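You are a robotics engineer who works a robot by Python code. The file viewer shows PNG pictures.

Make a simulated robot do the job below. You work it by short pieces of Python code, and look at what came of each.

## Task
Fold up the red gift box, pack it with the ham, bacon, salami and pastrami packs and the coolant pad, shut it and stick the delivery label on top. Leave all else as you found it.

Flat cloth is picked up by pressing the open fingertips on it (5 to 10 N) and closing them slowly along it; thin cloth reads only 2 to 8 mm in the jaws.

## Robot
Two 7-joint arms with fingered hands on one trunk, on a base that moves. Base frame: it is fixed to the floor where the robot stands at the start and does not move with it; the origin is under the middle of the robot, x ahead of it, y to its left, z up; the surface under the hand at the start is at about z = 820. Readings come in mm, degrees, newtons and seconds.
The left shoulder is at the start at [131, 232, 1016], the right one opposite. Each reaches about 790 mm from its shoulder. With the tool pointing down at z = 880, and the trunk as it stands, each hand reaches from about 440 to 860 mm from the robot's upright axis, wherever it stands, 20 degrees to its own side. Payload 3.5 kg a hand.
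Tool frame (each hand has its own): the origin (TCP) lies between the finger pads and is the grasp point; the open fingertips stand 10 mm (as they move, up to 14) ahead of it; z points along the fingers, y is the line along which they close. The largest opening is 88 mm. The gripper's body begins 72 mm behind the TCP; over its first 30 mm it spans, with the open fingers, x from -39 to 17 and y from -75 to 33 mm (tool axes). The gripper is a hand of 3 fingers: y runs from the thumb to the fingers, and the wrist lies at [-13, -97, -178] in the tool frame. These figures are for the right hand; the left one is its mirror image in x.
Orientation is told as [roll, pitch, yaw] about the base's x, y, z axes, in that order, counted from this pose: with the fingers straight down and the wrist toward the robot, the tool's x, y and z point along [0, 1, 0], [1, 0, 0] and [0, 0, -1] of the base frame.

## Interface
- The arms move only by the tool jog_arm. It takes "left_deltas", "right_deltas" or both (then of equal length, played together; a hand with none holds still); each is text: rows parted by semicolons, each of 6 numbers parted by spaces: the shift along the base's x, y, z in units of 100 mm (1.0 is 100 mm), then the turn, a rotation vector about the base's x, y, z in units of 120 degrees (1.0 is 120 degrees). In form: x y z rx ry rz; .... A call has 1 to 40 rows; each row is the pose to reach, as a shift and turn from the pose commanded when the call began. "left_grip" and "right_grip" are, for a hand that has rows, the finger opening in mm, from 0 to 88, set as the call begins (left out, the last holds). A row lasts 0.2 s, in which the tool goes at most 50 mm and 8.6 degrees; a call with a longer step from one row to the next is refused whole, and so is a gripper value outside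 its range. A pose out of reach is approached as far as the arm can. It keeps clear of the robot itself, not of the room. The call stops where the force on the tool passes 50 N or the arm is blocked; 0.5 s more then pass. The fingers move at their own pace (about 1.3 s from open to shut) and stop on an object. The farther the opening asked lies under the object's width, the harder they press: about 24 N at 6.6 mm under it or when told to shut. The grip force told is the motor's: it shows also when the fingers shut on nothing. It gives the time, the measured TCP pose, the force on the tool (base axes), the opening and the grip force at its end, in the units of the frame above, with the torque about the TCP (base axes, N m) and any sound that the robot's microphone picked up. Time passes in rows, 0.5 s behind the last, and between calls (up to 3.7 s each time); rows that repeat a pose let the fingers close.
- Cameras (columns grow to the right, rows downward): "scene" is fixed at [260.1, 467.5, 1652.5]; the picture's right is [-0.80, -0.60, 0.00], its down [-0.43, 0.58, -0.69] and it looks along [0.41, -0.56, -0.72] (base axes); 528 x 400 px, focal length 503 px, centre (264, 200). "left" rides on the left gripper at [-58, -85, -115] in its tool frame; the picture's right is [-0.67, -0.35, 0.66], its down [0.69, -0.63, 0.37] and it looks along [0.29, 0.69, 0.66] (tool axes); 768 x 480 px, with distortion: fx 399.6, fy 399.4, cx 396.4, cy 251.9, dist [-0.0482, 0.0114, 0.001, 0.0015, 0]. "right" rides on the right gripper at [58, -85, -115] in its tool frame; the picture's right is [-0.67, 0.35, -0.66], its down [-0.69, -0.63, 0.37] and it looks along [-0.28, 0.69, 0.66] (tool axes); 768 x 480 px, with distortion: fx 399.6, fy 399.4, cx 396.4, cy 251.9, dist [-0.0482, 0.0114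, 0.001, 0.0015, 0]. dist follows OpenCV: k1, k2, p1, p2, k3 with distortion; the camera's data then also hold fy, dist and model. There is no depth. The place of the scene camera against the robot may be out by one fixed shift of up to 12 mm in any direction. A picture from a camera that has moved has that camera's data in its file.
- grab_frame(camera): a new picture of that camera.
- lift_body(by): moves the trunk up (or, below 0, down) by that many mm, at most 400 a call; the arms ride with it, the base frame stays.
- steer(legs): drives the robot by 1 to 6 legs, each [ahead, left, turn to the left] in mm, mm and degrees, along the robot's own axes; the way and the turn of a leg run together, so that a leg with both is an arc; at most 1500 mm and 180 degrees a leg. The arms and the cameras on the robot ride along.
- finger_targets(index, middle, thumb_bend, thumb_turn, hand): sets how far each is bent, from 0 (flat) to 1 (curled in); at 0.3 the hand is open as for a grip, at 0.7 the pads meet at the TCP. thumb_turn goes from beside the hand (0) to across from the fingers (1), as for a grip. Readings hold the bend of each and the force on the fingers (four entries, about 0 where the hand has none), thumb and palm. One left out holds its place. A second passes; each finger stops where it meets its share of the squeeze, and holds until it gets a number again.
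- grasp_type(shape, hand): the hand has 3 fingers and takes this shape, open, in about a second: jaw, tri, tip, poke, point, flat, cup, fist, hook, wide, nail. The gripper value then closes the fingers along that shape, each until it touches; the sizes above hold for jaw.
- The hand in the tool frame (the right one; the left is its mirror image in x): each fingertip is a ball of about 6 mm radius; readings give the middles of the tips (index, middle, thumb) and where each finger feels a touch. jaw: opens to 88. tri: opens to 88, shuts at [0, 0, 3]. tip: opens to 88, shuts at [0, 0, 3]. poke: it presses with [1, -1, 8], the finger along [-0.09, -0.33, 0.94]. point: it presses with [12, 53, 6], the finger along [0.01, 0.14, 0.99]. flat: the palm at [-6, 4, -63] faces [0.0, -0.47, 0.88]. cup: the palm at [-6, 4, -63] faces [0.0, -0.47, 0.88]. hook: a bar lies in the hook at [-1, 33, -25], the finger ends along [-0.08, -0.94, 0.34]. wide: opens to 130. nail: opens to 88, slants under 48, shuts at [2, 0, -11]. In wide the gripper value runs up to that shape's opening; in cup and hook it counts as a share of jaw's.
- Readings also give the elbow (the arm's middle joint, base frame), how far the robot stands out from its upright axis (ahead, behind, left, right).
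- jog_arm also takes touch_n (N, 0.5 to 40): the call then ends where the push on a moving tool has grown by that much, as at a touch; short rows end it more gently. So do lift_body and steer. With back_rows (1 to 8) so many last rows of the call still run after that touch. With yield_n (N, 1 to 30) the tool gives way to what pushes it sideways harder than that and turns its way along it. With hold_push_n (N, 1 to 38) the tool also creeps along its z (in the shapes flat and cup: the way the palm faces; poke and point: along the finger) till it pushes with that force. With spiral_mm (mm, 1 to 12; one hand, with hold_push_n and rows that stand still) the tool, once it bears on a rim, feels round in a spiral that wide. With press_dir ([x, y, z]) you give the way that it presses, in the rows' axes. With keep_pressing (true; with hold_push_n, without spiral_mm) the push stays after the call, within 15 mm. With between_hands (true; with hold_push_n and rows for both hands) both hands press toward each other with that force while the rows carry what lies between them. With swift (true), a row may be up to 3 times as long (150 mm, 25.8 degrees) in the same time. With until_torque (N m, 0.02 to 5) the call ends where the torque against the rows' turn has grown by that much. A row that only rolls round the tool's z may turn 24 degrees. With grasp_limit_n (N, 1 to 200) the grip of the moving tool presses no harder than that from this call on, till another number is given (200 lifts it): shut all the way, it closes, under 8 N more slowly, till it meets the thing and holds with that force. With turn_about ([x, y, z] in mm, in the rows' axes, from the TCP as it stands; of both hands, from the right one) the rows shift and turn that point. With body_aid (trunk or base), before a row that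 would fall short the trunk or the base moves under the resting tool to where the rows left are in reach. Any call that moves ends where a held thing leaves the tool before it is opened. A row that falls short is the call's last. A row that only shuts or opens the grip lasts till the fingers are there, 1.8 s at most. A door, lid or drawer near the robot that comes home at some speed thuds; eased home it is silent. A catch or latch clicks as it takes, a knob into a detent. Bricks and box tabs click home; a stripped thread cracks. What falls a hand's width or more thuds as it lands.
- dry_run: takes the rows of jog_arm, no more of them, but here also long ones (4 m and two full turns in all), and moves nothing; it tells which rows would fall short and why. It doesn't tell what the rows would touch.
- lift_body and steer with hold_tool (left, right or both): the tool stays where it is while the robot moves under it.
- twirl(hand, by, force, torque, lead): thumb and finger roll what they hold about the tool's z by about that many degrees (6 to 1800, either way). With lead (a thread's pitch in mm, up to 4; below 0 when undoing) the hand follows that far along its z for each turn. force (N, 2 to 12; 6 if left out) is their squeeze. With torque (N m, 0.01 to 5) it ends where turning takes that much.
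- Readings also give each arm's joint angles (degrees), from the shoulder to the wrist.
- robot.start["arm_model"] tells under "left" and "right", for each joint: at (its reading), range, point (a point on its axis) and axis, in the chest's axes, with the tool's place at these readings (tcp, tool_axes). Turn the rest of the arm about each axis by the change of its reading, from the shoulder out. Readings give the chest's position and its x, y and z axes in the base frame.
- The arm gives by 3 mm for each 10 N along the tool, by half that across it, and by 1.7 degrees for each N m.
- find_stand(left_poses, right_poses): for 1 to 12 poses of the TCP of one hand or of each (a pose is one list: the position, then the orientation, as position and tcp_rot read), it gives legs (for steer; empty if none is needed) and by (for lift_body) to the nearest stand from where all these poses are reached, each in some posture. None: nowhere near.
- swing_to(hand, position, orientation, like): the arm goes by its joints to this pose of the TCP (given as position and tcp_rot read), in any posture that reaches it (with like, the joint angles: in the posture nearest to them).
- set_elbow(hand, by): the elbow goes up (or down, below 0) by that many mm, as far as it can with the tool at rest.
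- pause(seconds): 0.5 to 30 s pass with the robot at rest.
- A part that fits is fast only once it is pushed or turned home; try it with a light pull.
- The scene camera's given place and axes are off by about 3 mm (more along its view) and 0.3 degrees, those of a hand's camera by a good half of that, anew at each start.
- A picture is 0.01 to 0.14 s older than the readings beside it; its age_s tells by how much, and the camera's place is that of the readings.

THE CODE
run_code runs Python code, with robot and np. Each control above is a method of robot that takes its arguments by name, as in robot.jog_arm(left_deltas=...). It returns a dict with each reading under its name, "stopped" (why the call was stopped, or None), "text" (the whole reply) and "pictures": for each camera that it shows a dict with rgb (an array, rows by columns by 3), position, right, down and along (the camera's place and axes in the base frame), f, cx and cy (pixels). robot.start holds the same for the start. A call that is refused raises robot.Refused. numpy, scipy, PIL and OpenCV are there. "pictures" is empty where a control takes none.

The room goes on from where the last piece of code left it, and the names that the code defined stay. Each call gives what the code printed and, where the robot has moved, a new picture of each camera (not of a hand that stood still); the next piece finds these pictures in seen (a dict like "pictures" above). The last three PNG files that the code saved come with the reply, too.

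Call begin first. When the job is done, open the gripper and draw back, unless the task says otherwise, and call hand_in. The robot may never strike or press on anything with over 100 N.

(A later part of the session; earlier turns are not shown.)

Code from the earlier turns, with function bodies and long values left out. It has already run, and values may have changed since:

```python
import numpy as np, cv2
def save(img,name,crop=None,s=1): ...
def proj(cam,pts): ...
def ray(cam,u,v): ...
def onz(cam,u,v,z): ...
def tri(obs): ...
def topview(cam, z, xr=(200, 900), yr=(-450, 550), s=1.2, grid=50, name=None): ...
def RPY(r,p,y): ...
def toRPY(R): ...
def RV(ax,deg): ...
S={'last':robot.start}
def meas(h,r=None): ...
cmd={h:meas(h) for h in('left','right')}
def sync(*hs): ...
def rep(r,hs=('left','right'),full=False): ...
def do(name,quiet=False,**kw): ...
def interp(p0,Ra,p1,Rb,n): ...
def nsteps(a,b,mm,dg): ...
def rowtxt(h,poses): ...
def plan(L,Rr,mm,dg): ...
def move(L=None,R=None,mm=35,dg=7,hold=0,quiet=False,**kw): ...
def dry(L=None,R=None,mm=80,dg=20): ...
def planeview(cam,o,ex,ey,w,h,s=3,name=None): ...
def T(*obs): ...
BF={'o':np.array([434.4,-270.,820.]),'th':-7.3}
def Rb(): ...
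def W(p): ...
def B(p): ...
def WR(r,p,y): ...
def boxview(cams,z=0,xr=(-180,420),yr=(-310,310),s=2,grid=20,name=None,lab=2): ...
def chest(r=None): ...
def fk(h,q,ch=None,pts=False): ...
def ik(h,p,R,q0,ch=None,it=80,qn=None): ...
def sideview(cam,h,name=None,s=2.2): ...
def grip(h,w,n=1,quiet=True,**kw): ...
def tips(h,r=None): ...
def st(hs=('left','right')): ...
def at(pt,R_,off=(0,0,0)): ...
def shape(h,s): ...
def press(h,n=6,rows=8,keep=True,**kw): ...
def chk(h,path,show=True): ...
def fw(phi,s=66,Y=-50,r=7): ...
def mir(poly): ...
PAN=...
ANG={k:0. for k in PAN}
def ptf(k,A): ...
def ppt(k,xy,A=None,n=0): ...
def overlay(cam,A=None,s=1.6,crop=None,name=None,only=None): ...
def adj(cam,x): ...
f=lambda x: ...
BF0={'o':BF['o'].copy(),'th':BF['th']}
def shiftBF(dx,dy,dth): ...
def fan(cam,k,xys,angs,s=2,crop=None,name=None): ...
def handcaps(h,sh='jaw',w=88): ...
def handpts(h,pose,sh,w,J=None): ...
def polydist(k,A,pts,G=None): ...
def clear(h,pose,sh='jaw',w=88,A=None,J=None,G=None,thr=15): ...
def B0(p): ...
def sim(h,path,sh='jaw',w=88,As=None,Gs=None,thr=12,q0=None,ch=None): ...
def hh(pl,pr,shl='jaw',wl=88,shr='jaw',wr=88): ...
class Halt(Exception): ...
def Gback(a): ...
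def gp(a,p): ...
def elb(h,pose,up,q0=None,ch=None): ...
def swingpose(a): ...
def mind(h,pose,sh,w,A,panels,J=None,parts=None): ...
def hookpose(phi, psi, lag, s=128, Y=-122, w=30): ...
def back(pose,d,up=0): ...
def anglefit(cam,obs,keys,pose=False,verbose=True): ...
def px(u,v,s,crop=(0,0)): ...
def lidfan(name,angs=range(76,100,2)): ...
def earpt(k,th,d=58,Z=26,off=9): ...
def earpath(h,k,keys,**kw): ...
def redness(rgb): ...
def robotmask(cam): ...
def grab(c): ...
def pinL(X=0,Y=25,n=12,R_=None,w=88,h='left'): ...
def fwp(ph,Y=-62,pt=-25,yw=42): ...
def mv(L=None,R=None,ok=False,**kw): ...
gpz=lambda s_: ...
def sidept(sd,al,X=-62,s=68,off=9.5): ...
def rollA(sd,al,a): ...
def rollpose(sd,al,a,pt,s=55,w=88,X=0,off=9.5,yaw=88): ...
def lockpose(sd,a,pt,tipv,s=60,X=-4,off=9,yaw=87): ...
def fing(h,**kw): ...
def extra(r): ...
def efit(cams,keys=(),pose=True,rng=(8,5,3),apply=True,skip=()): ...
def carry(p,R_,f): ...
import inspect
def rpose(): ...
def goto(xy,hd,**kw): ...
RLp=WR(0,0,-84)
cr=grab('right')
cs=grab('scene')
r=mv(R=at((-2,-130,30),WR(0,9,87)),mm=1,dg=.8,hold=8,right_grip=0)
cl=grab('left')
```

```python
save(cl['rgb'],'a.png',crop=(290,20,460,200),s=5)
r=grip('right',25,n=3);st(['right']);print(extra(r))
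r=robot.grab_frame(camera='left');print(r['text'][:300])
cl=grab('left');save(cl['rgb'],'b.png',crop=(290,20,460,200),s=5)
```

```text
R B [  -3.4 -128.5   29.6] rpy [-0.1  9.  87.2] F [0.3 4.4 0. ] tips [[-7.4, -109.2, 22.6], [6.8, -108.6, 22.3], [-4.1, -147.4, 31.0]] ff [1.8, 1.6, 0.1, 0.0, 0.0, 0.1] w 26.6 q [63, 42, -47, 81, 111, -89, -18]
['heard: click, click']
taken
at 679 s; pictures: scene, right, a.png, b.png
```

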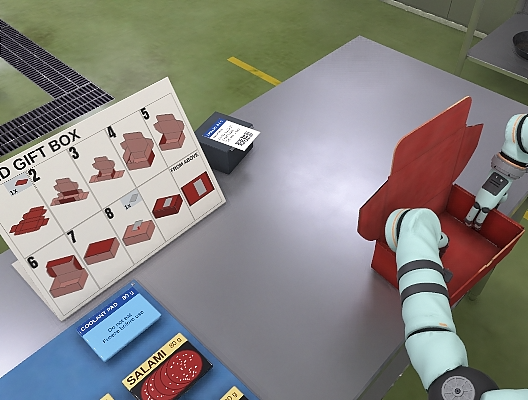

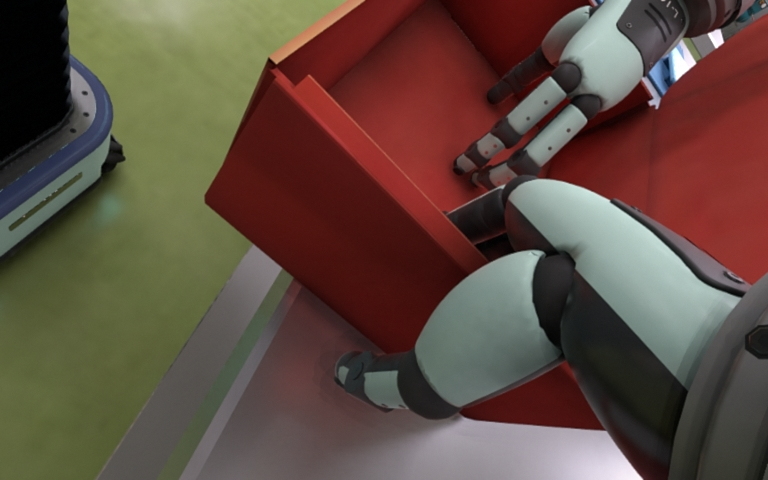

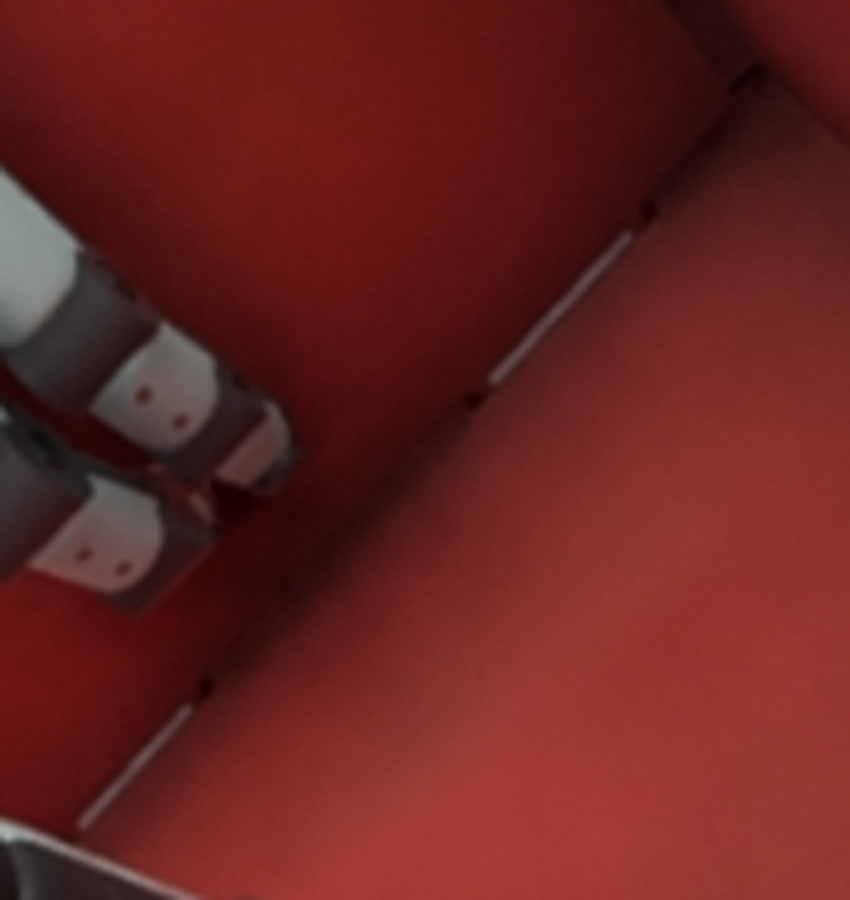

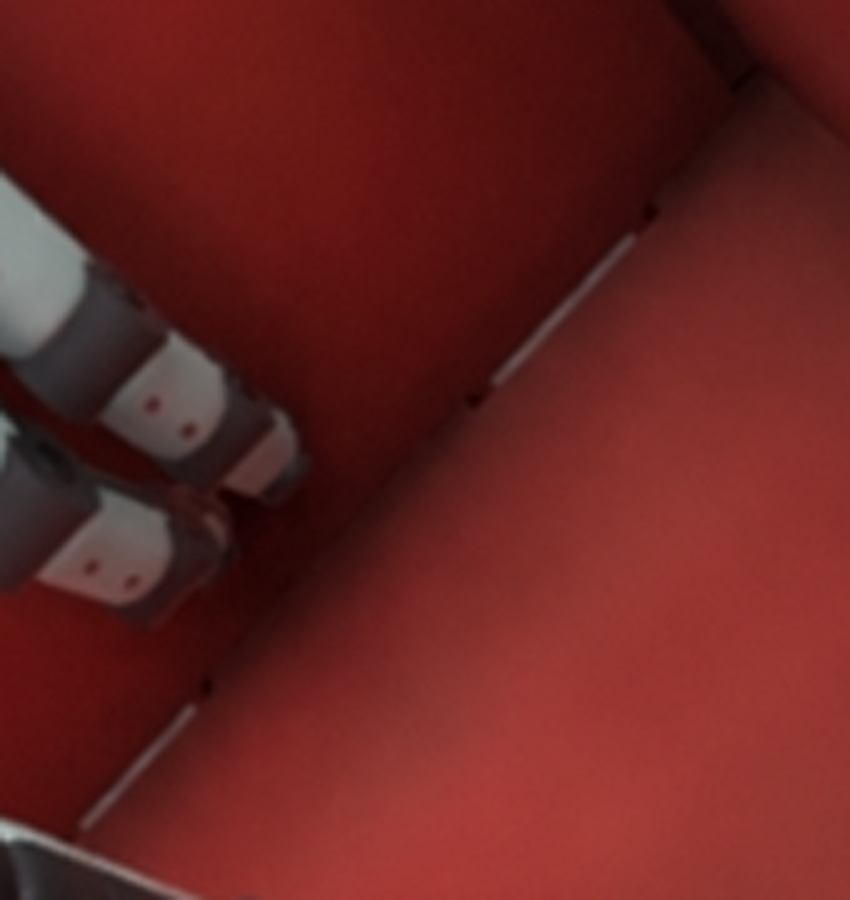

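```python
r=mv(R=at((-2,-121,32),WR(0,3,87)),mm=3,dg=2,right_grip=55,hold=3)
cl=grab('left');save(cl['rgb'],'a.png',crop=(150,0,520,260),s=2.5)
mv(R=at((-2,-121,125),WR(0,0,86)),mm=15)
cl=grab('left');save(cl['rgb'],'b.png',crop=(150,0,520,260),s=2.5)
```

```text
R B [  -3.4 -120.3   32. ] rpy [ 0.   3.4 86.7] F [-0.4 -0.7  0.1] tips [[-6.1, -86.4, 27.4], [8.0, -87.4, 27.1], [-5.5, -154.4, 31.9]] ff [0.1, 0.1, 0.0, 0.0, 0.0, 0.0] w 54.0 q [60, 42, -44, 81, 112, -86, -22]
R B [  -1.8 -120.5  125.5] rpy [ 0.1  0.6 86.3] F [0.5 1.2 0.1] tips [[-5.0, -87.2, 121.9], [9.8, -87.5, 122.2], [-4.1, -154.5, 123.8]] ff [0.1, 0.0, 0.0, 0.0, 0.0, 0.1] w 54.0 q [68, 48, -42, 86, 122, -91, -14]
at 683 s; pictures: scene, right, a.png, b.png
```

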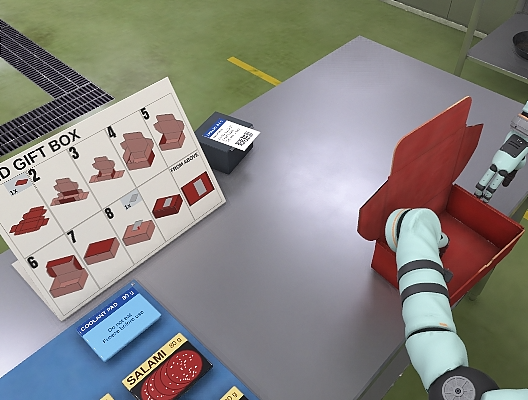

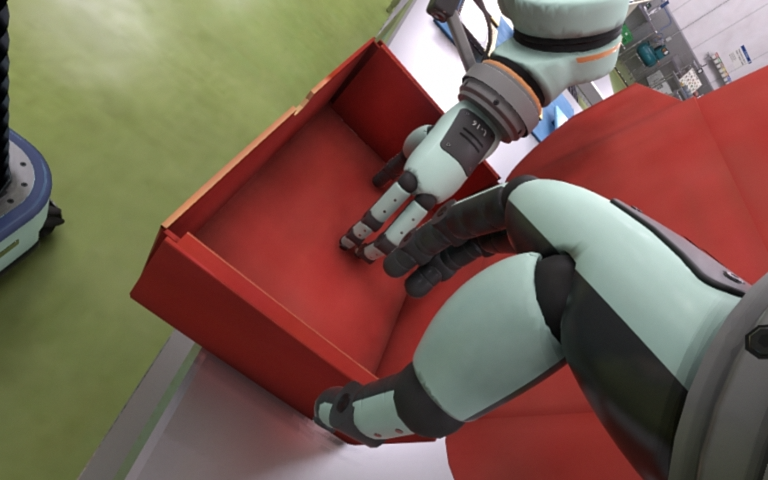

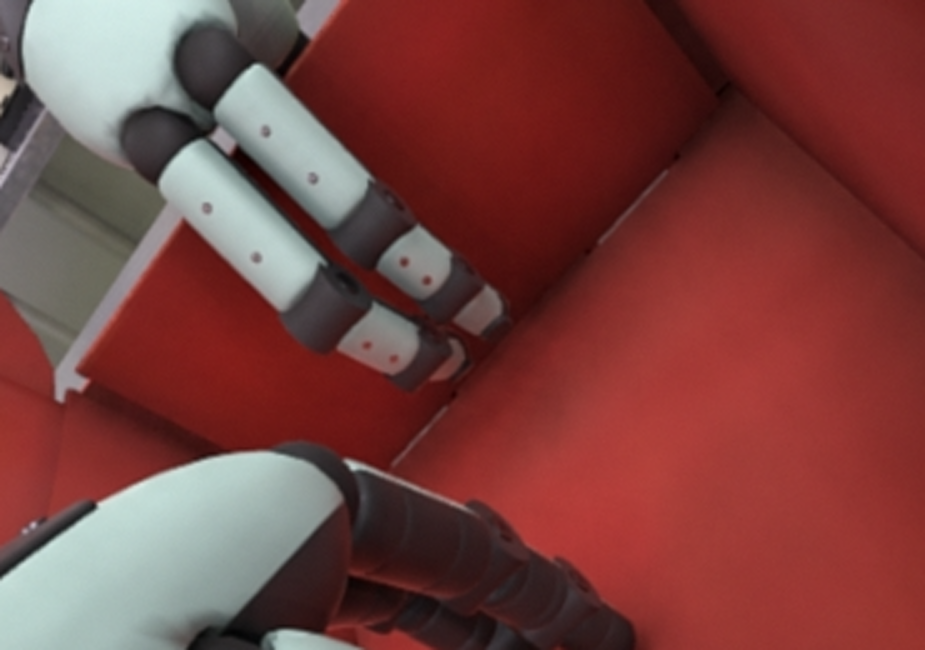

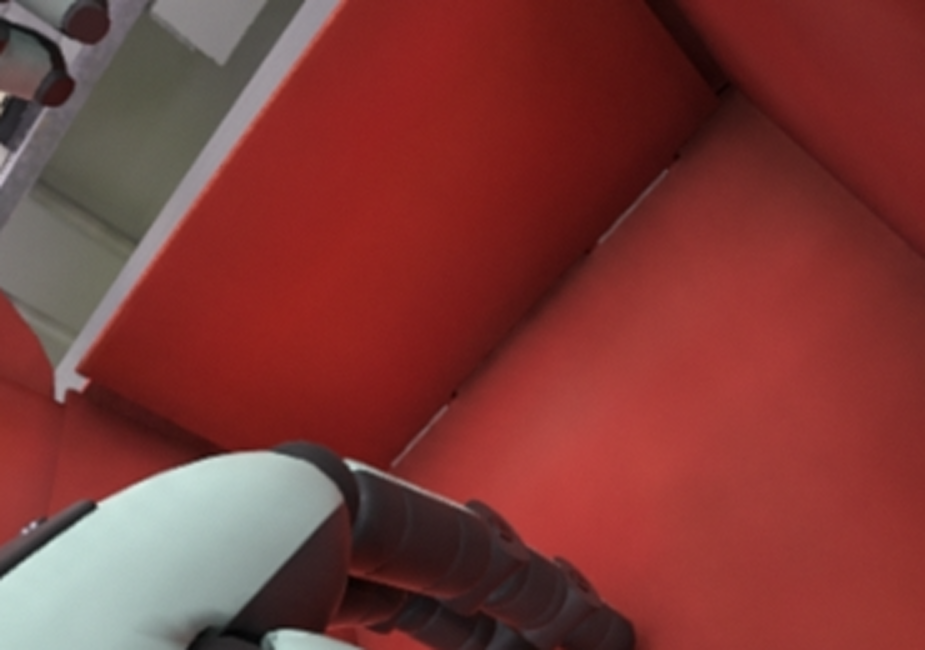

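```python
ANG.update(SR=90,TR=82,IR=98,FR=90,KR=90)
c=meas('left');sync('left')
mv(L=(c[0]+[0,0,14],RLp),mm=8)
mv(L=[at((0,42,125),RLp),at((0,121,125),WR(0,0,-87))],mm=25)
grip('left',50)
cs=grab('scene');cl=grab('left');cr=grab('right')
efit([cs,cr,cl],['F','K','lid'],rng=(8,5,3))
overlay(cr,s=1.3,name='c.png');overlay(cl,s=1.3,name='b.png')
sim('left',[at((0,121,55),WR(0,0,-88))],w=50,thr=25);sim('right',[at((0,-121,55),WR(0,0,88))],w=50,thr=25)
for k in('lid','tuck','DL','DR','F'): print(k,PAN[k])
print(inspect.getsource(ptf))
```

```text
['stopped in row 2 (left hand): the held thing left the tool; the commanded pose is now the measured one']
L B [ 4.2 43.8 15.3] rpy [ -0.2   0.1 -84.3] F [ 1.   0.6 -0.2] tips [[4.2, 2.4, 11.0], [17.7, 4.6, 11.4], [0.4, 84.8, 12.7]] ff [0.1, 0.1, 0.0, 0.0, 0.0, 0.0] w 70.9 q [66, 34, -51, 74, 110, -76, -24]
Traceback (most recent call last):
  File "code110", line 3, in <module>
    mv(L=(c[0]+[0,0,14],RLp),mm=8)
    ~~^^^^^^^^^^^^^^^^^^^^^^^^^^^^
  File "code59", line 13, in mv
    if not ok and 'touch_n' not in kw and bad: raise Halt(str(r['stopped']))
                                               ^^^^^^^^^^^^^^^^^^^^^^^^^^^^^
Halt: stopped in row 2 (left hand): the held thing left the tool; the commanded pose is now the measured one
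at 684 s; pictures: scene, left
```

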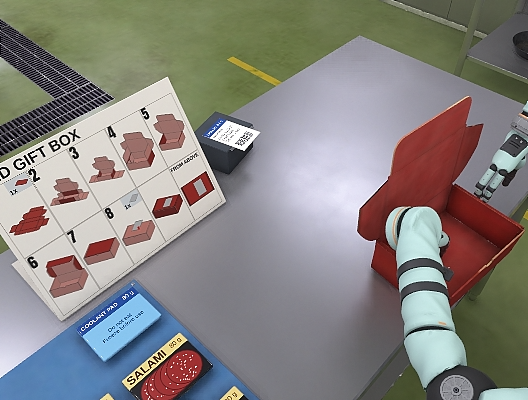

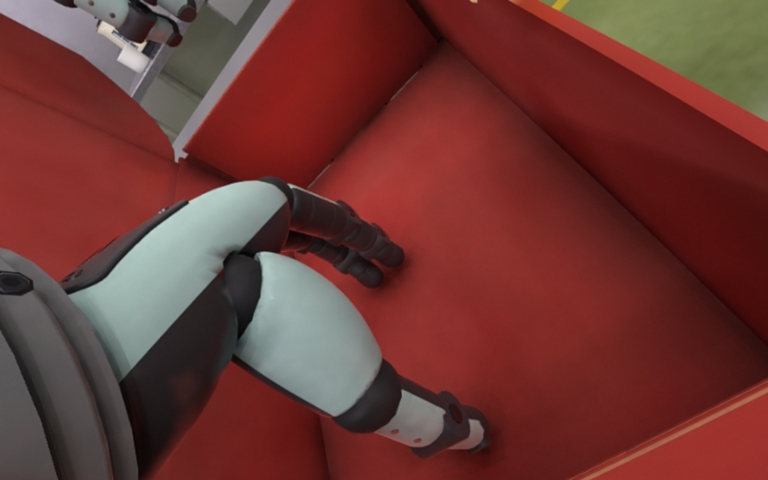

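```python
mv(L=[at((0,42,125),RLp),at((0,121,125),WR(0,0,-87))],mm=25)
grip('left',50)
cs=grab('scene');cl=grab('left');cr=grab('right')
efit([cs,cr,cl],['F','K','lid'],rng=(8,5,3))
overlay(cr,s=1.3,name='c.png');overlay(cl,s=1.3,name='b.png')
sim('left',[at((0,121,55),WR(0,0,-88))],w=50,thr=25);sim('right',[at((0,-121,55),WR(0,0,88))],w=50,thr=25)
for k in('lid','tuck','DL','DR','F'): print(k,PAN[k])
```

```text
L B [  0.9 119.2 123. ] rpy [ -0.1  -0.1 -86.8] F [-0.4  0.4 -0.3] tips [[-1.0, 77.8, 118.9], [12.6, 79.4, 119.3], [-1.1, 160.2, 120.2]] ff [0.0, 0.1, 0.1, 0.0, 0.0, 0.1] w 70.9 q [70, 48, -46, 82, 127, -90, -20]
fit {'F': 87.7, 'K': 87.1, 'lid': -1.6} pose [-0.1 -0.2 -0.1] rms 0.54 353
[ -0. 121.  55.] [ 64  43 -46  77 121 -86 -29]  thumb-SL:18 thumb-TL:18 index-IL:19 middle-IL:19 thumb-FL:22 thumb-KL:23
[   0. -121.   55.] [ 61  43 -42  80 117 -87 -24]  thumb-SR:18 thumb-TR:18 index-IR:19 middle-IR:19 thumb-FR:22 thumb-KR:23
lid ('K', (160, 0), (0, -1), [(160, 114), (315, 114), (315, -114), (160, -114)])
tuck ('lid', (315, 0), (0, -1), [(315, 109), (366, 109), (381, 103), (388, 87), (388, -87), (381, -103), (366, -109), (315, -109)])
DL ('lid', (0, 114), (1, 0), [(162, 114), (164, 124), (170, 137), (180, 150), (200, 166), (228, 182), (285, 182), (308, 114)])
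DR ('lid', (0, -114), (-1, 0), [(162, -114), (164, -124), (170, -137), (180, -150), (200, -166), (228, -182), (285, -182), (308, -114)])
F ('floor', (-80, 0), (0, 1), [(-80, 122.5), (-158, 122.5), (-158, -122.5), (-80, -122.5)])
at 687 s; pictures: scene, left, c.png, b.png
```

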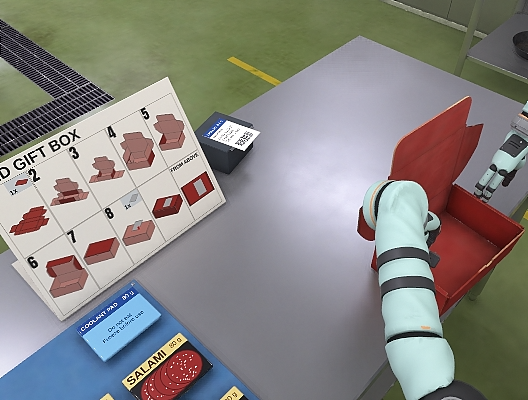

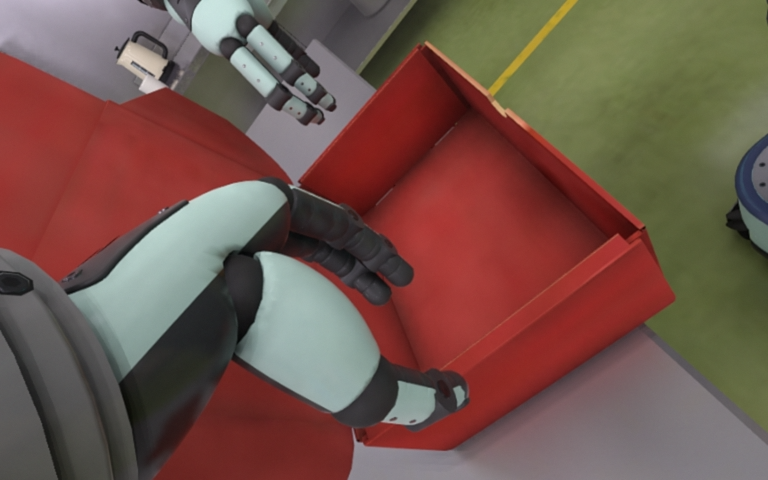

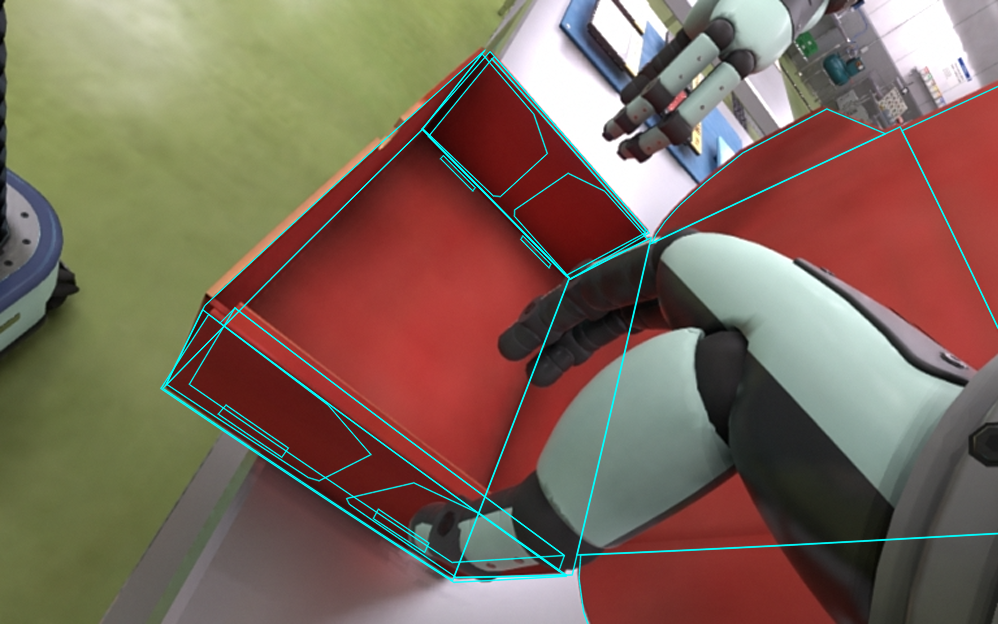

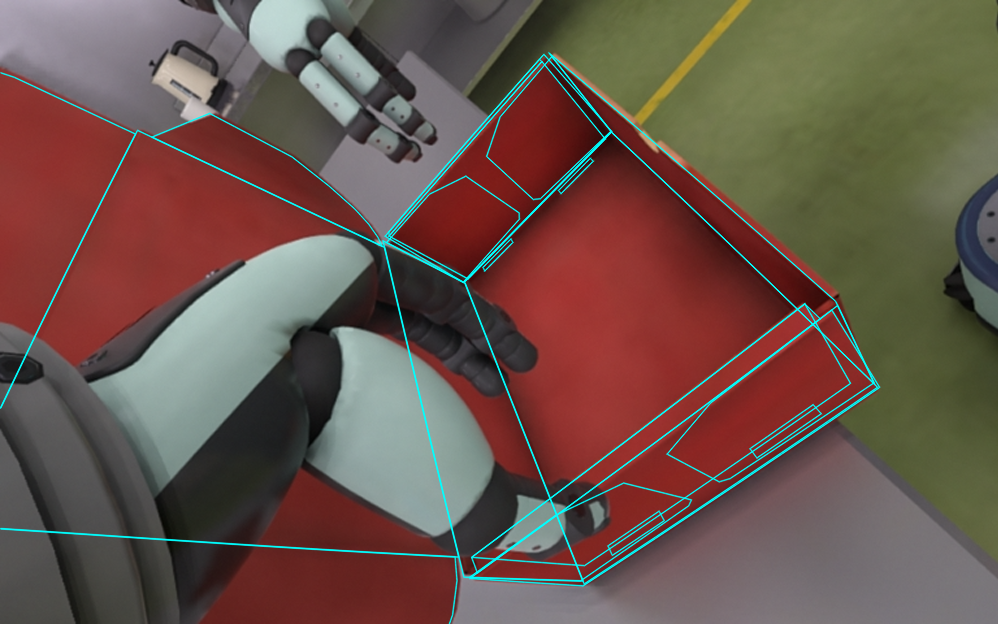

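```python
mv(L=at((6,121,125),WR(0,0,-89)),R=at((6,-121,125),WR(0,0,89)),left_grip=44,right_grip=44)
mv(L=at((6,121,58),WR(0,0,-89)),R=at((6,-121,58),WR(0,0,89)),mm=12,touch_n=4)
r=robot.jog_arm(left_deltas='0 0 0 0 0 0;0 0 0 0 0 0;0 0 0 0 0 0',right_deltas='0 0 0 0 0 0;0 0 0 0 0 0;0 0 0 0 0 0',left_grip=0,right_grip=0,grasp_limit_n=14);S['last']=r;st();print(extra(r))
mv(L=at((6,121,74),WR(0,0,-89)),R=at((6,-121,74),WR(0,0,89)),mm=4)
```

```text
L B [  6.  121.4 125.7] rpy [ -0.1  -0.2 -89.1] F [ 0.5 -0.5 -0.2] tips [[0.9, 92.9, 122.4], [16.1, 93.3, 123.0], [5.8, 150.5, 122.3]] ff [0.1, 0.1, 0.0, 0.0, 0.0, 0.1] w 44.0 q [72, 47, -46, 79, 129, -92, -23]
R B [   6.3 -121.   123.8] rpy [ 0.1  0.1 89.2] F [ 0.1  0.4 -0.2] tips [[1.5, -93.0, 120.9], [15.7, -93.1, 120.6], [6.1, -148.9, 121.6]] ff [0.0, 0.0, 0.1, 0.1, 0.1, 0.0] w 43.1 q [68, 46, -42, 82, 125, -93, -18]
L B [  4.1 121.5  60.6] rpy [  0.   -0.2 -89.1] F [-0.4  0.  -0.3] tips [[-1.0, 92.9, 57.3], [14.2, 93.3, 57.9], [3.8, 150.6, 57.2]] ff [0.0, 0.0, 0.0, 0.0, 0.0, 0.0] w 44.0 q [65, 44, -46, 77, 122, -87, -29]
R B [   6.7 -120.9   57.3] rpy [ 0.1  0.1 89.2] F [-0.   0.5  0.1] tips [[1.9, -92.9, 54.4], [16.1, -93.0, 54.1], [6.4, -148.8, 55.1]] ff [0.0, 0.0, 0.0, 0.1, 0.1, 0.0] w 43.0 q [62, 42, -42, 79, 118, -88, -24]
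L B [  4.  121.2  60.5] rpy [  0.   -0.2 -89.1] F [-0.8 -1.4  0.6] tips [[-0.7, 111.0, 57.3], [13.3, 110.5, 57.1], [3.9, 128.1, 58.5]] ff [8.1, 4.9, 0.0, 0.0, 11.3, 0.0] w 7.9 q [65, 44, -46, 77, 123, -87, -29]
R B [   6.7 -120.7   57.5] rpy [ 0.1  0.1 89.2] F [-0.5  1.2 -0.1] tips [[1.1, -111.8, 54.7], [16.4, -112.8, 54.8], [6.7, -129.8, 55.6]] ff [9.1, 5.1, 0.1, 0.0, 12.6, 0.1] w 4.8 q [62, 42, -42, 79, 118, -88, -24]
[]
L B [  7.5 121.6  74.4] rpy [  0.2   0.1 -89. ] F [ 0.7 -3.4 -1. ] tips [[2.8, 111.4, 71.2], [16.8, 111.0, 71.0], [7.4, 128.5, 72.4]] ff [8.4, 5.5, 0.0, 0.1, 11.2, 0.0] w 7.9 q [67, 44, -46, 76, 124, -89, -28]
R B [   6.7 -121.3   73.9] rpy [ 0.1  0.1 89.1] F [ 0.7  3.5 -1.1] tips [[1.1, -112.3, 71.1], [16.8, -113.3, 70.2], [6.7, -130.4, 72.0]] ff [10.2, 5.0, 0.1, 0.0, 12.5, 0.1] w 4.7 q [64, 44, -42, 80, 120, -89, -23]
at 695 s; pictures: scene, right, left
```

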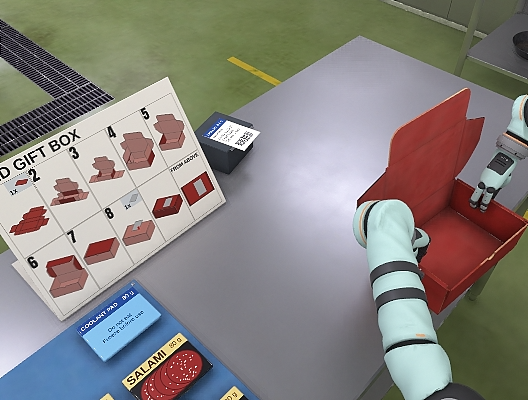

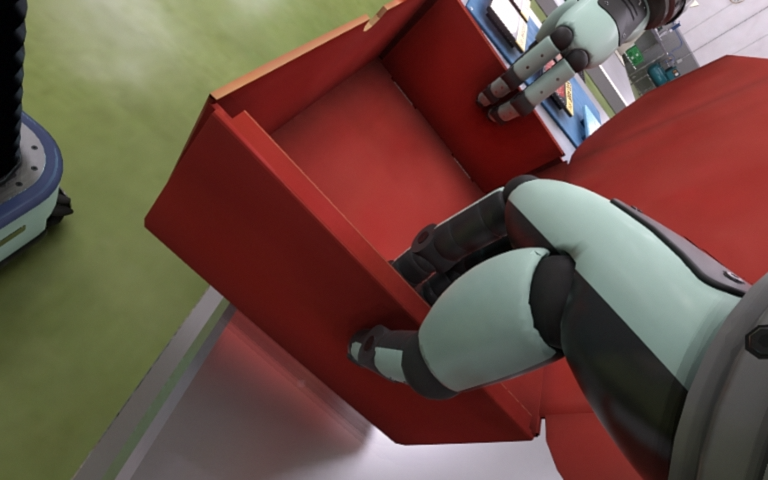

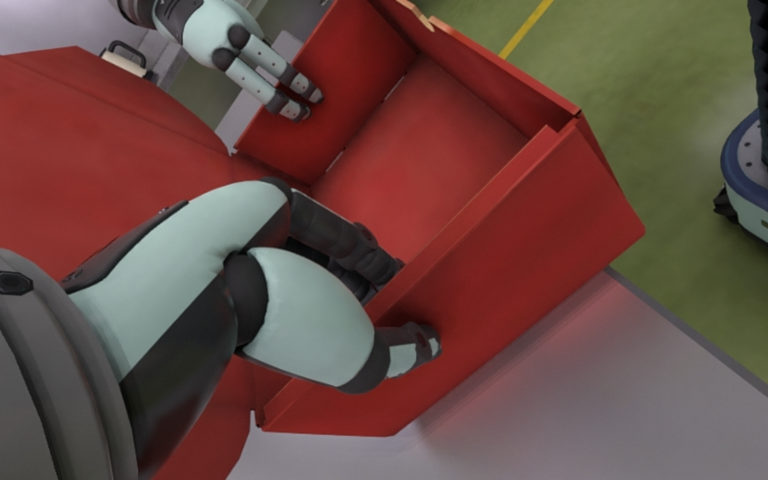

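```python
def W0(p):
    a=np.radians(BF0['th']);R2=np.array([[np.cos(a),-np.sin(a),0],[np.sin(a),np.cos(a),0],[0,0,1]]);return BF0['o']+np.asarray(p,float)@R2.T
r0=rpose();rel=B([*r0[:2],820]);relth=r0[2]-BF['th'];print(rel,relth)
bo=W0([-10,225,0]);a=np.radians(-7.3)
tgt=bo[:2]+np.array([[np.cos(a),-np.sin(a)],[np.sin(a),np.cos(a)]])@rel[:2]
goto(tgt,-7.3+relth)
r1=rpose();BF['th']=r1[2]-relth;a=np.radians(BF['th'])
BF['o']=np.array([*(r1[:2]-np.array([[np.cos(a),-np.sin(a)],[np.sin(a),np.cos(a)]])@rel[:2]),820.])
print(BF,B0(BF['o']));st()
mv(L=(cmd['left'][0]-[0,0,22],cmd['left'][1]),R=(cmd['right'][0]-[0,0,22],cmd['right'][1]),mm=3,touch_n=2.5)
```

```text
[-546.2  -14.     0. ] 1.4640812700161963
leg [ 72.7 156.2   6.2]
None [-89.3   5.8  -6. ]
L B [ 53.4 339.4  74.2] rpy [  0.    0.1 -82.9] F [ 0.4 -2.6 -0.4] tips [[49.8, 328.7, 71.0], [63.7, 329.8, 70.8], [52.5, 346.2, 72.2]] ff [8.6, 5.8, 0.1, 0.0, 11.1, 0.0] w 7.9 q [67, 44, -46, 76, 124, -89, -28]
R B [75.9 98.  73.6] rpy [-0.1  0.3 95.3] F [0.1 3.1 0.1] tips [[69.3, 106.3, 70.7], [84.0, 106.0, 71.1], [76.8, 88.9, 71.7]] ff [10.4, 5.5, 0.0, 0.0, 12.7, 0.0] w 4.7 q [64, 44, -42, 81, 119, -89, -23]
{'o': array([454.1, -51.3, 820. ]), 'th': np.float64(-7.464081270016196)} [ -8.2 219.4   0. ]
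L B [  8.7 124.5  74.2] rpy [  0.    0.1 -88.9] F [ 0.1 -2.6 -0.4] tips [[4.0, 114.3, 71.0], [18.0, 113.9, 70.8], [8.6, 131.4, 72.2]] ff [8.6, 5.8, 0.1, 0.0, 11.1, 0.0] w 7.9 q [67, 44, -46, 76, 124, -89, -28]
R B [   5.9 -117.9   73.6] rpy [-0.1  0.3 89.3] F [0.4 3.1 0.1] tips [[0.2, -109.0, 70.7], [14.7, -110.7, 71.1], [5.8, -127.0, 71.7]] ff [10.4, 5.5, 0.0, 0.0, 12.7, 0.0] w 4.7 q [64, 44, -42, 81, 119, -89, -23]
["stopped in row 7 (left hand): the force on the tool changed by as much as was asked; the commanded pose now lies on the row's line, as far along as the tool got"]
L B [  8.8 124.   58.7] rpy [  0.    0.1 -88.9] F [-0.1 -1.   0. ] tips [[4.1, 113.8, 55.5], [17.8, 113.9, 55.2], [8.7, 130.9, 56.7]] ff [8.0, 5.1, 0.0, 0.0, 11.8, 0.0] w 7.8 q [66, 43, -46, 75, 122, -88, -30]
R B [   7.9 -116.4   58.2] rpy [-0.1  0.3 89.3] F [ 0.2  1.7 -0.3] tips [[1.3, -109.8, 55.5], [16.8, -109.3, 55.7], [7.9, -125.6, 56.3]] ff [9.7, 5.4, 0.1, 0.0, 13.4, 0.0] w 4.6 q [62, 42, -42, 79, 118, -88, -24]
at 699 s; pictures: scene, right, left
```

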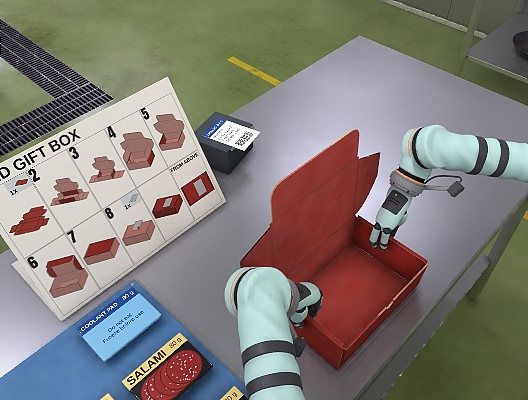

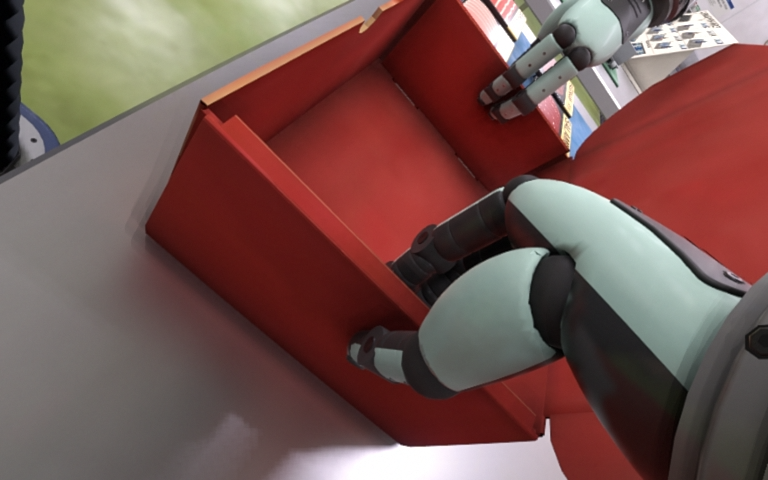

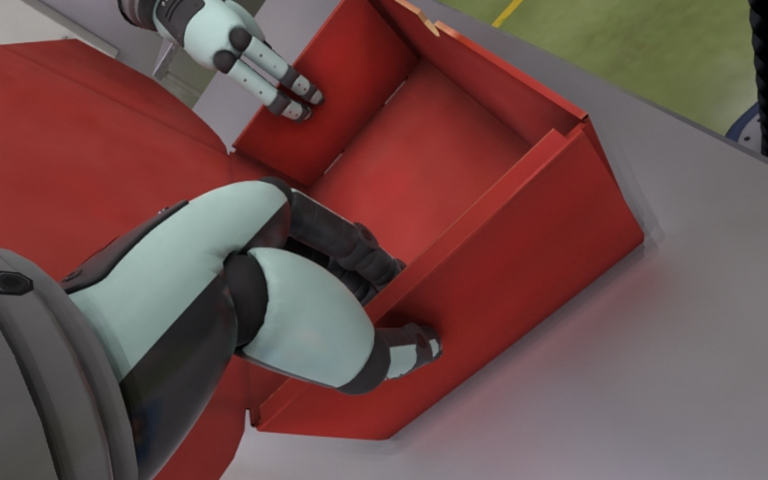

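```python
r=robot.jog_arm(left_deltas='0 0 0 0 0 0;0 0 0 0 0 0',right_deltas='0 0 0 0 0 0;0 0 0 0 0 0',left_grip=44,right_grip=44,grasp_limit_n=200);S['last']=r;print(extra(r));sync('left','right')
mv(L=(cmd['left'][0]+[0,0,80],cmd['left'][1]),R=(cmd['right'][0]+[0,0,80],cmd['right'][1]),mm=20)
cs=grab('scene');cl=grab('left');cr=grab('right')
efit([cs,cr,cl],['F','K','lid'],rng=(12,8,5,3))
print(B0(BF['o']),BF)
pl=[at((-20,220,160),WR(0,0,-60)),at((-20,330,200),WR(0,0,-20))]
sim('left',pl);dry(L=pl)
```

```text
[]
L B [  7.9 125.7 139.3] rpy [ -0.    0.2 -88.9] F [-0.6  0.5  0. ] tips [[3.9, 98.7, 135.6], [18.1, 97.6, 136.4], [7.9, 154.1, 137.3]] ff [0.0, 0.0, 0.1, 0.0, 0.1, 0.0] w 42.8 q [73, 47, -45, 78, 130, -94, -22]
R B [   5.7 -118.8  137.7] rpy [ 0.   0.4 89.3] F [ 0.3 -0.4 -0.2] tips [[1.0, -90.7, 133.4], [14.6, -91.6, 134.5], [4.9, -147.5, 134.2]] ff [0.1, 0.0, 0.1, 0.1, 0.0, 0.0] w 43.2 q [70, 47, -42, 83, 126, -94, -16]
fit {'F': 86.7, 'K': 86.1, 'lid': -0.4} pose [ 3.5  3.3 -1.1] rms 0.58 358
[ -4.8 222.7   0. ] {'o': array([458. , -48.5, 820. ]), 'th': np.float64(-8.543453587338213)}
[-20. 220. 160.] [ 64  67 -41  95 121 -80  -3]  
[-20. 330. 200.] [ 62  84 -42 101 107 -72  31]  
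every row is in reach
left fingertips at the last pose, as now bent (base frame): [[507.0, 263.0, 1016.0], [515.0, 275.0, 1016.0], [461.0, 294.0, 1017.0]]
at 704 s; pictures: scene, right, left
```

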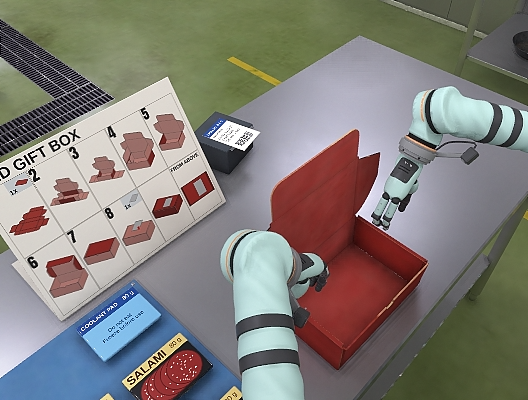

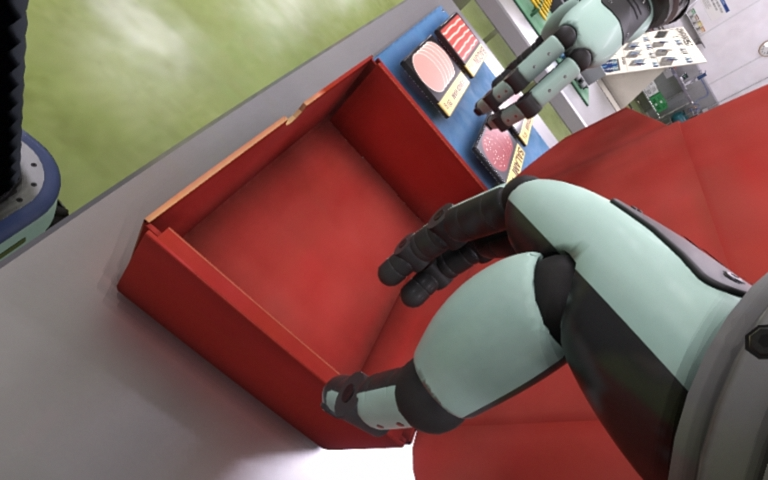

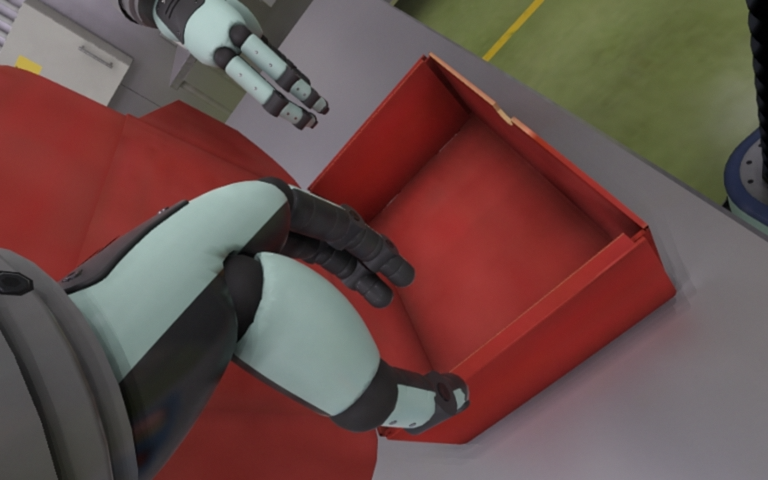

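```python
mv(L=pl)
v1=grab('left');save(v1['rgb'],'a.png',s=1.3)
p2=[at((0,400,190),WR(0,30,-10))]
sim('left',p2);dry(L=p2)
mv(L=p2)
v2=grab('left');save(v2['rgb'],'b.png',s=1.3)
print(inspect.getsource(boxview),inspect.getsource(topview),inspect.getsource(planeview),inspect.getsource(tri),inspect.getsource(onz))
```

```text
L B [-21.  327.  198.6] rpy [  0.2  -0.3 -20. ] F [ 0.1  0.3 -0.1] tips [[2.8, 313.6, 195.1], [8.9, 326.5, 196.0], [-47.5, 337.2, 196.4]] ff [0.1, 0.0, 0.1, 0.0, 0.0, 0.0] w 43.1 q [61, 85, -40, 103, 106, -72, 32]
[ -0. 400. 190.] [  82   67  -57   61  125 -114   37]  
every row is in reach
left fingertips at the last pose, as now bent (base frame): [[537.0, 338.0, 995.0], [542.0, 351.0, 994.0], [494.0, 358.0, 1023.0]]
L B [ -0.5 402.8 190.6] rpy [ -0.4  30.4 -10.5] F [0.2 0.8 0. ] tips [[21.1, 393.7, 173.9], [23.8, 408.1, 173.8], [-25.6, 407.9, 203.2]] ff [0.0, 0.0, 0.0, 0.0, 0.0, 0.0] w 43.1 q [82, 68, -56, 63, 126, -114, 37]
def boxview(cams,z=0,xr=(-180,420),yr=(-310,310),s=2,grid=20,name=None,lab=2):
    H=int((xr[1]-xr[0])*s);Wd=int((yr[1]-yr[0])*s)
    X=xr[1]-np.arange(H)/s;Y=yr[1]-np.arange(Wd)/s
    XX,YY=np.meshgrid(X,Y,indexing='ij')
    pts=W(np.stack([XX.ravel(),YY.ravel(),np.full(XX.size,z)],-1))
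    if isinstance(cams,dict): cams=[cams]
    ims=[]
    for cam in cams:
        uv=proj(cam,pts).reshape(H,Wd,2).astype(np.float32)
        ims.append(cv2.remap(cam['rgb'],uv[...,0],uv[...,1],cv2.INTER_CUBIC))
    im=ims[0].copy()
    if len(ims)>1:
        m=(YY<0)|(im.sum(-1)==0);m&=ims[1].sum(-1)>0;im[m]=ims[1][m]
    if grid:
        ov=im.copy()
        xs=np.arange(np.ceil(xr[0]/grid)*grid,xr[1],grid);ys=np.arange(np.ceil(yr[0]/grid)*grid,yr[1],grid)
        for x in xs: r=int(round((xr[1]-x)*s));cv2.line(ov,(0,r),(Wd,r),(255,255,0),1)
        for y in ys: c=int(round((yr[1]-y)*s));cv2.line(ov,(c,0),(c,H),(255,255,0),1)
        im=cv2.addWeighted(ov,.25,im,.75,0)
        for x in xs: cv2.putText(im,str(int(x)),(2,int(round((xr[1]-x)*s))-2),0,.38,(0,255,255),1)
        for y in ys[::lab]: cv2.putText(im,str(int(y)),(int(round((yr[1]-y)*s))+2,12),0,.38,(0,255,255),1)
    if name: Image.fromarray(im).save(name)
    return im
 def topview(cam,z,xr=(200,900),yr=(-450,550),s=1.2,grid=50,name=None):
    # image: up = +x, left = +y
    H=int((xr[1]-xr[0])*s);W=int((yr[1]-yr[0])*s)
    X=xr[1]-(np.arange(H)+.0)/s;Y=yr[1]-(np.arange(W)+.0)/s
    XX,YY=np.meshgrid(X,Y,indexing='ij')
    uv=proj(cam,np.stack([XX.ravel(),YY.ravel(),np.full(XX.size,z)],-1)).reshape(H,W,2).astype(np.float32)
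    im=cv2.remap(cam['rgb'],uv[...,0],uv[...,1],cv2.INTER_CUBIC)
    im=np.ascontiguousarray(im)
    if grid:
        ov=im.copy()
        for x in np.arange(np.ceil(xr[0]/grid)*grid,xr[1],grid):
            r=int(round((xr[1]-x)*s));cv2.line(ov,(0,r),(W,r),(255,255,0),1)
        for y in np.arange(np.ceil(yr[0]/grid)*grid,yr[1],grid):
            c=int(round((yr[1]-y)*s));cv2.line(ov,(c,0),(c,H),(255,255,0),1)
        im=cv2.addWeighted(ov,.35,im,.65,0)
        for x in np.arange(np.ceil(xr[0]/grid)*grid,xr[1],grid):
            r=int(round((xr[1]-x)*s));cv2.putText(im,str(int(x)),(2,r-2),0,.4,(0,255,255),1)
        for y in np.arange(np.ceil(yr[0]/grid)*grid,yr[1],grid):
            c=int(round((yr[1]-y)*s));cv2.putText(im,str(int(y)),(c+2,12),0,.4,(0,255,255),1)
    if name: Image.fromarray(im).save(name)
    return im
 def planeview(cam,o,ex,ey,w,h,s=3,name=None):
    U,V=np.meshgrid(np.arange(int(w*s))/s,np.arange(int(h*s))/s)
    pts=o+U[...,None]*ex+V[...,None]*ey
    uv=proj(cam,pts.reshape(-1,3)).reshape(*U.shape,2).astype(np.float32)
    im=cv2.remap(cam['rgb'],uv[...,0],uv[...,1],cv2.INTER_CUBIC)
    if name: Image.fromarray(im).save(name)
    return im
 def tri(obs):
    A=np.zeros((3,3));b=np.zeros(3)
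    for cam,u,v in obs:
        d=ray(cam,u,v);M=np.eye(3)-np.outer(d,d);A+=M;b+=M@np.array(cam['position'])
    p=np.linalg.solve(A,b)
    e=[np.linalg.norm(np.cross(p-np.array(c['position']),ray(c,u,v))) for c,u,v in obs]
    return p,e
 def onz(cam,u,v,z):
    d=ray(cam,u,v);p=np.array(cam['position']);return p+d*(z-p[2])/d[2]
at 708 s; pictures: scene, left, a.png, b.png
```

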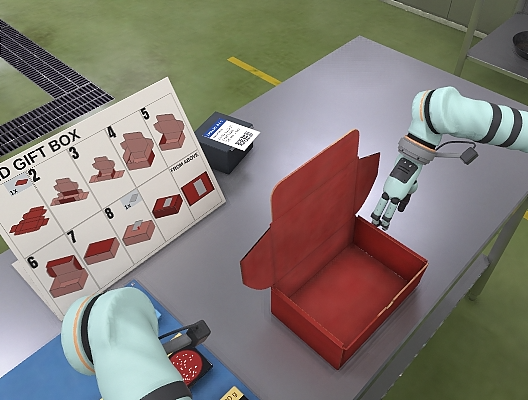

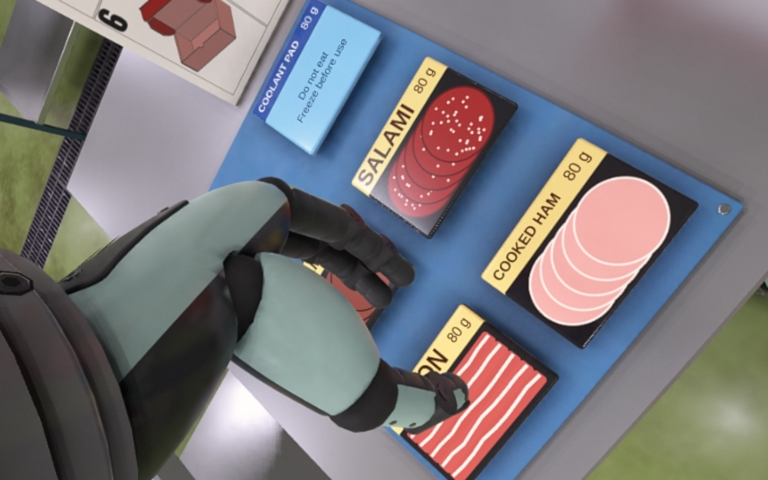

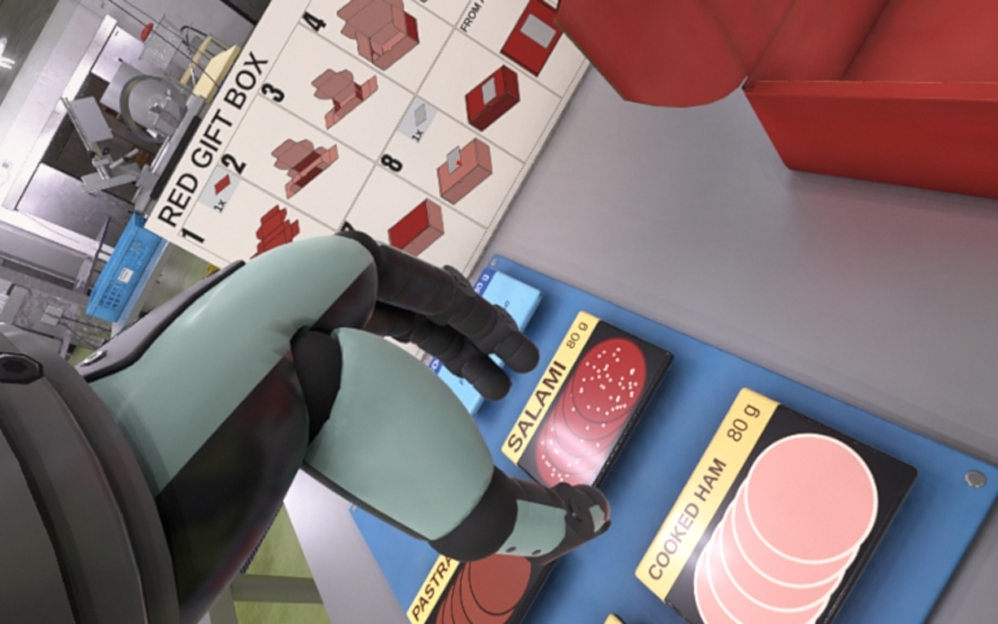

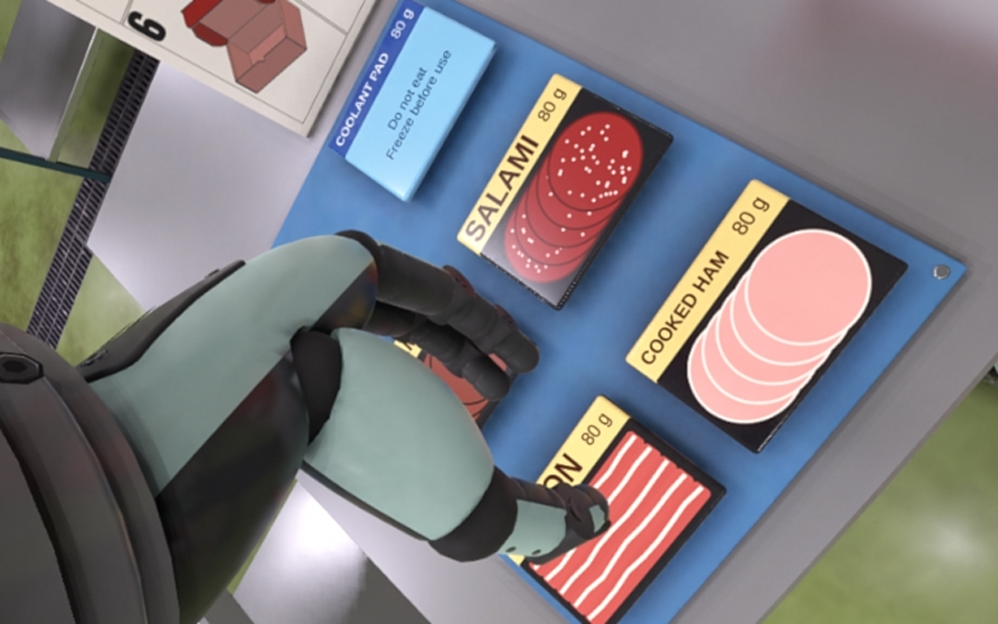

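```python
p3=[at((-10,590,180),WR(0,28,5))]
sim('left',p3);dry(L=p3)
mv(L=p3)
v3=grab('left');save(v3['rgb'],'a.png',s=1.5)
cs2=grab('scene');save(cs2['rgb'],'b.png',crop=(0,240,280,400),s=4)
save(v2['rgb'],'c.png',s=1.5)
```

```text
[-10. 590. 180.] [  92   57  -52    2  107 -106    0] ERR 23 2 
left hand would fall short: row 3 (row 3: the arm is stretched; short by 43.0 mm and 4.0 degrees; no clear posture reaches the last pose from here; it does with the base 100.0 mm ahead and 0.0 to the left; it does with the tool turned by [18.0, -22.0, -10.0] degrees about the base axes; with body_aid the robot looks for a place from which the rows are in reach)
left fingertips at the last pose, as now bent (base frame): [[559.0, 530.0, 984.0], [560.0, 544.0, 985.0], [510.0, 538.0, 1011.0]]
['left hand out of reach, approached as far as the arm can: row 5 (row 5: the arm is stretched; short by 13.0 mm and 1.0 degrees)']
L B [ -6.2 548.7 183. ] rpy [ 0.2 28.5  1.7] F [-0.1  0.6 -0.6] tips [[17.4, 544.4, 167.0], [17.1, 559.1, 167.1], [-32.1, 548.4, 194.7]] ff [0.1, 0.0, 0.1, 0.0, 0.0, 0.1] w 43.1 q [91, 57, -51, 8, 110, -109, 5]
Traceback (most recent call last):
  File "code116", line 3, in <module>
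    mv(L=p3)
    ~~^^^^^^
  File "code59", line 13, in mv
    if not ok and 'touch_n' not in kw and bad: raise Halt(str(r['stopped']))
                                               ^^^^^^^^^^^^^^^^^^^^^^^^^^^^^
Halt: None
at 710 s; pictures: scene, left
```

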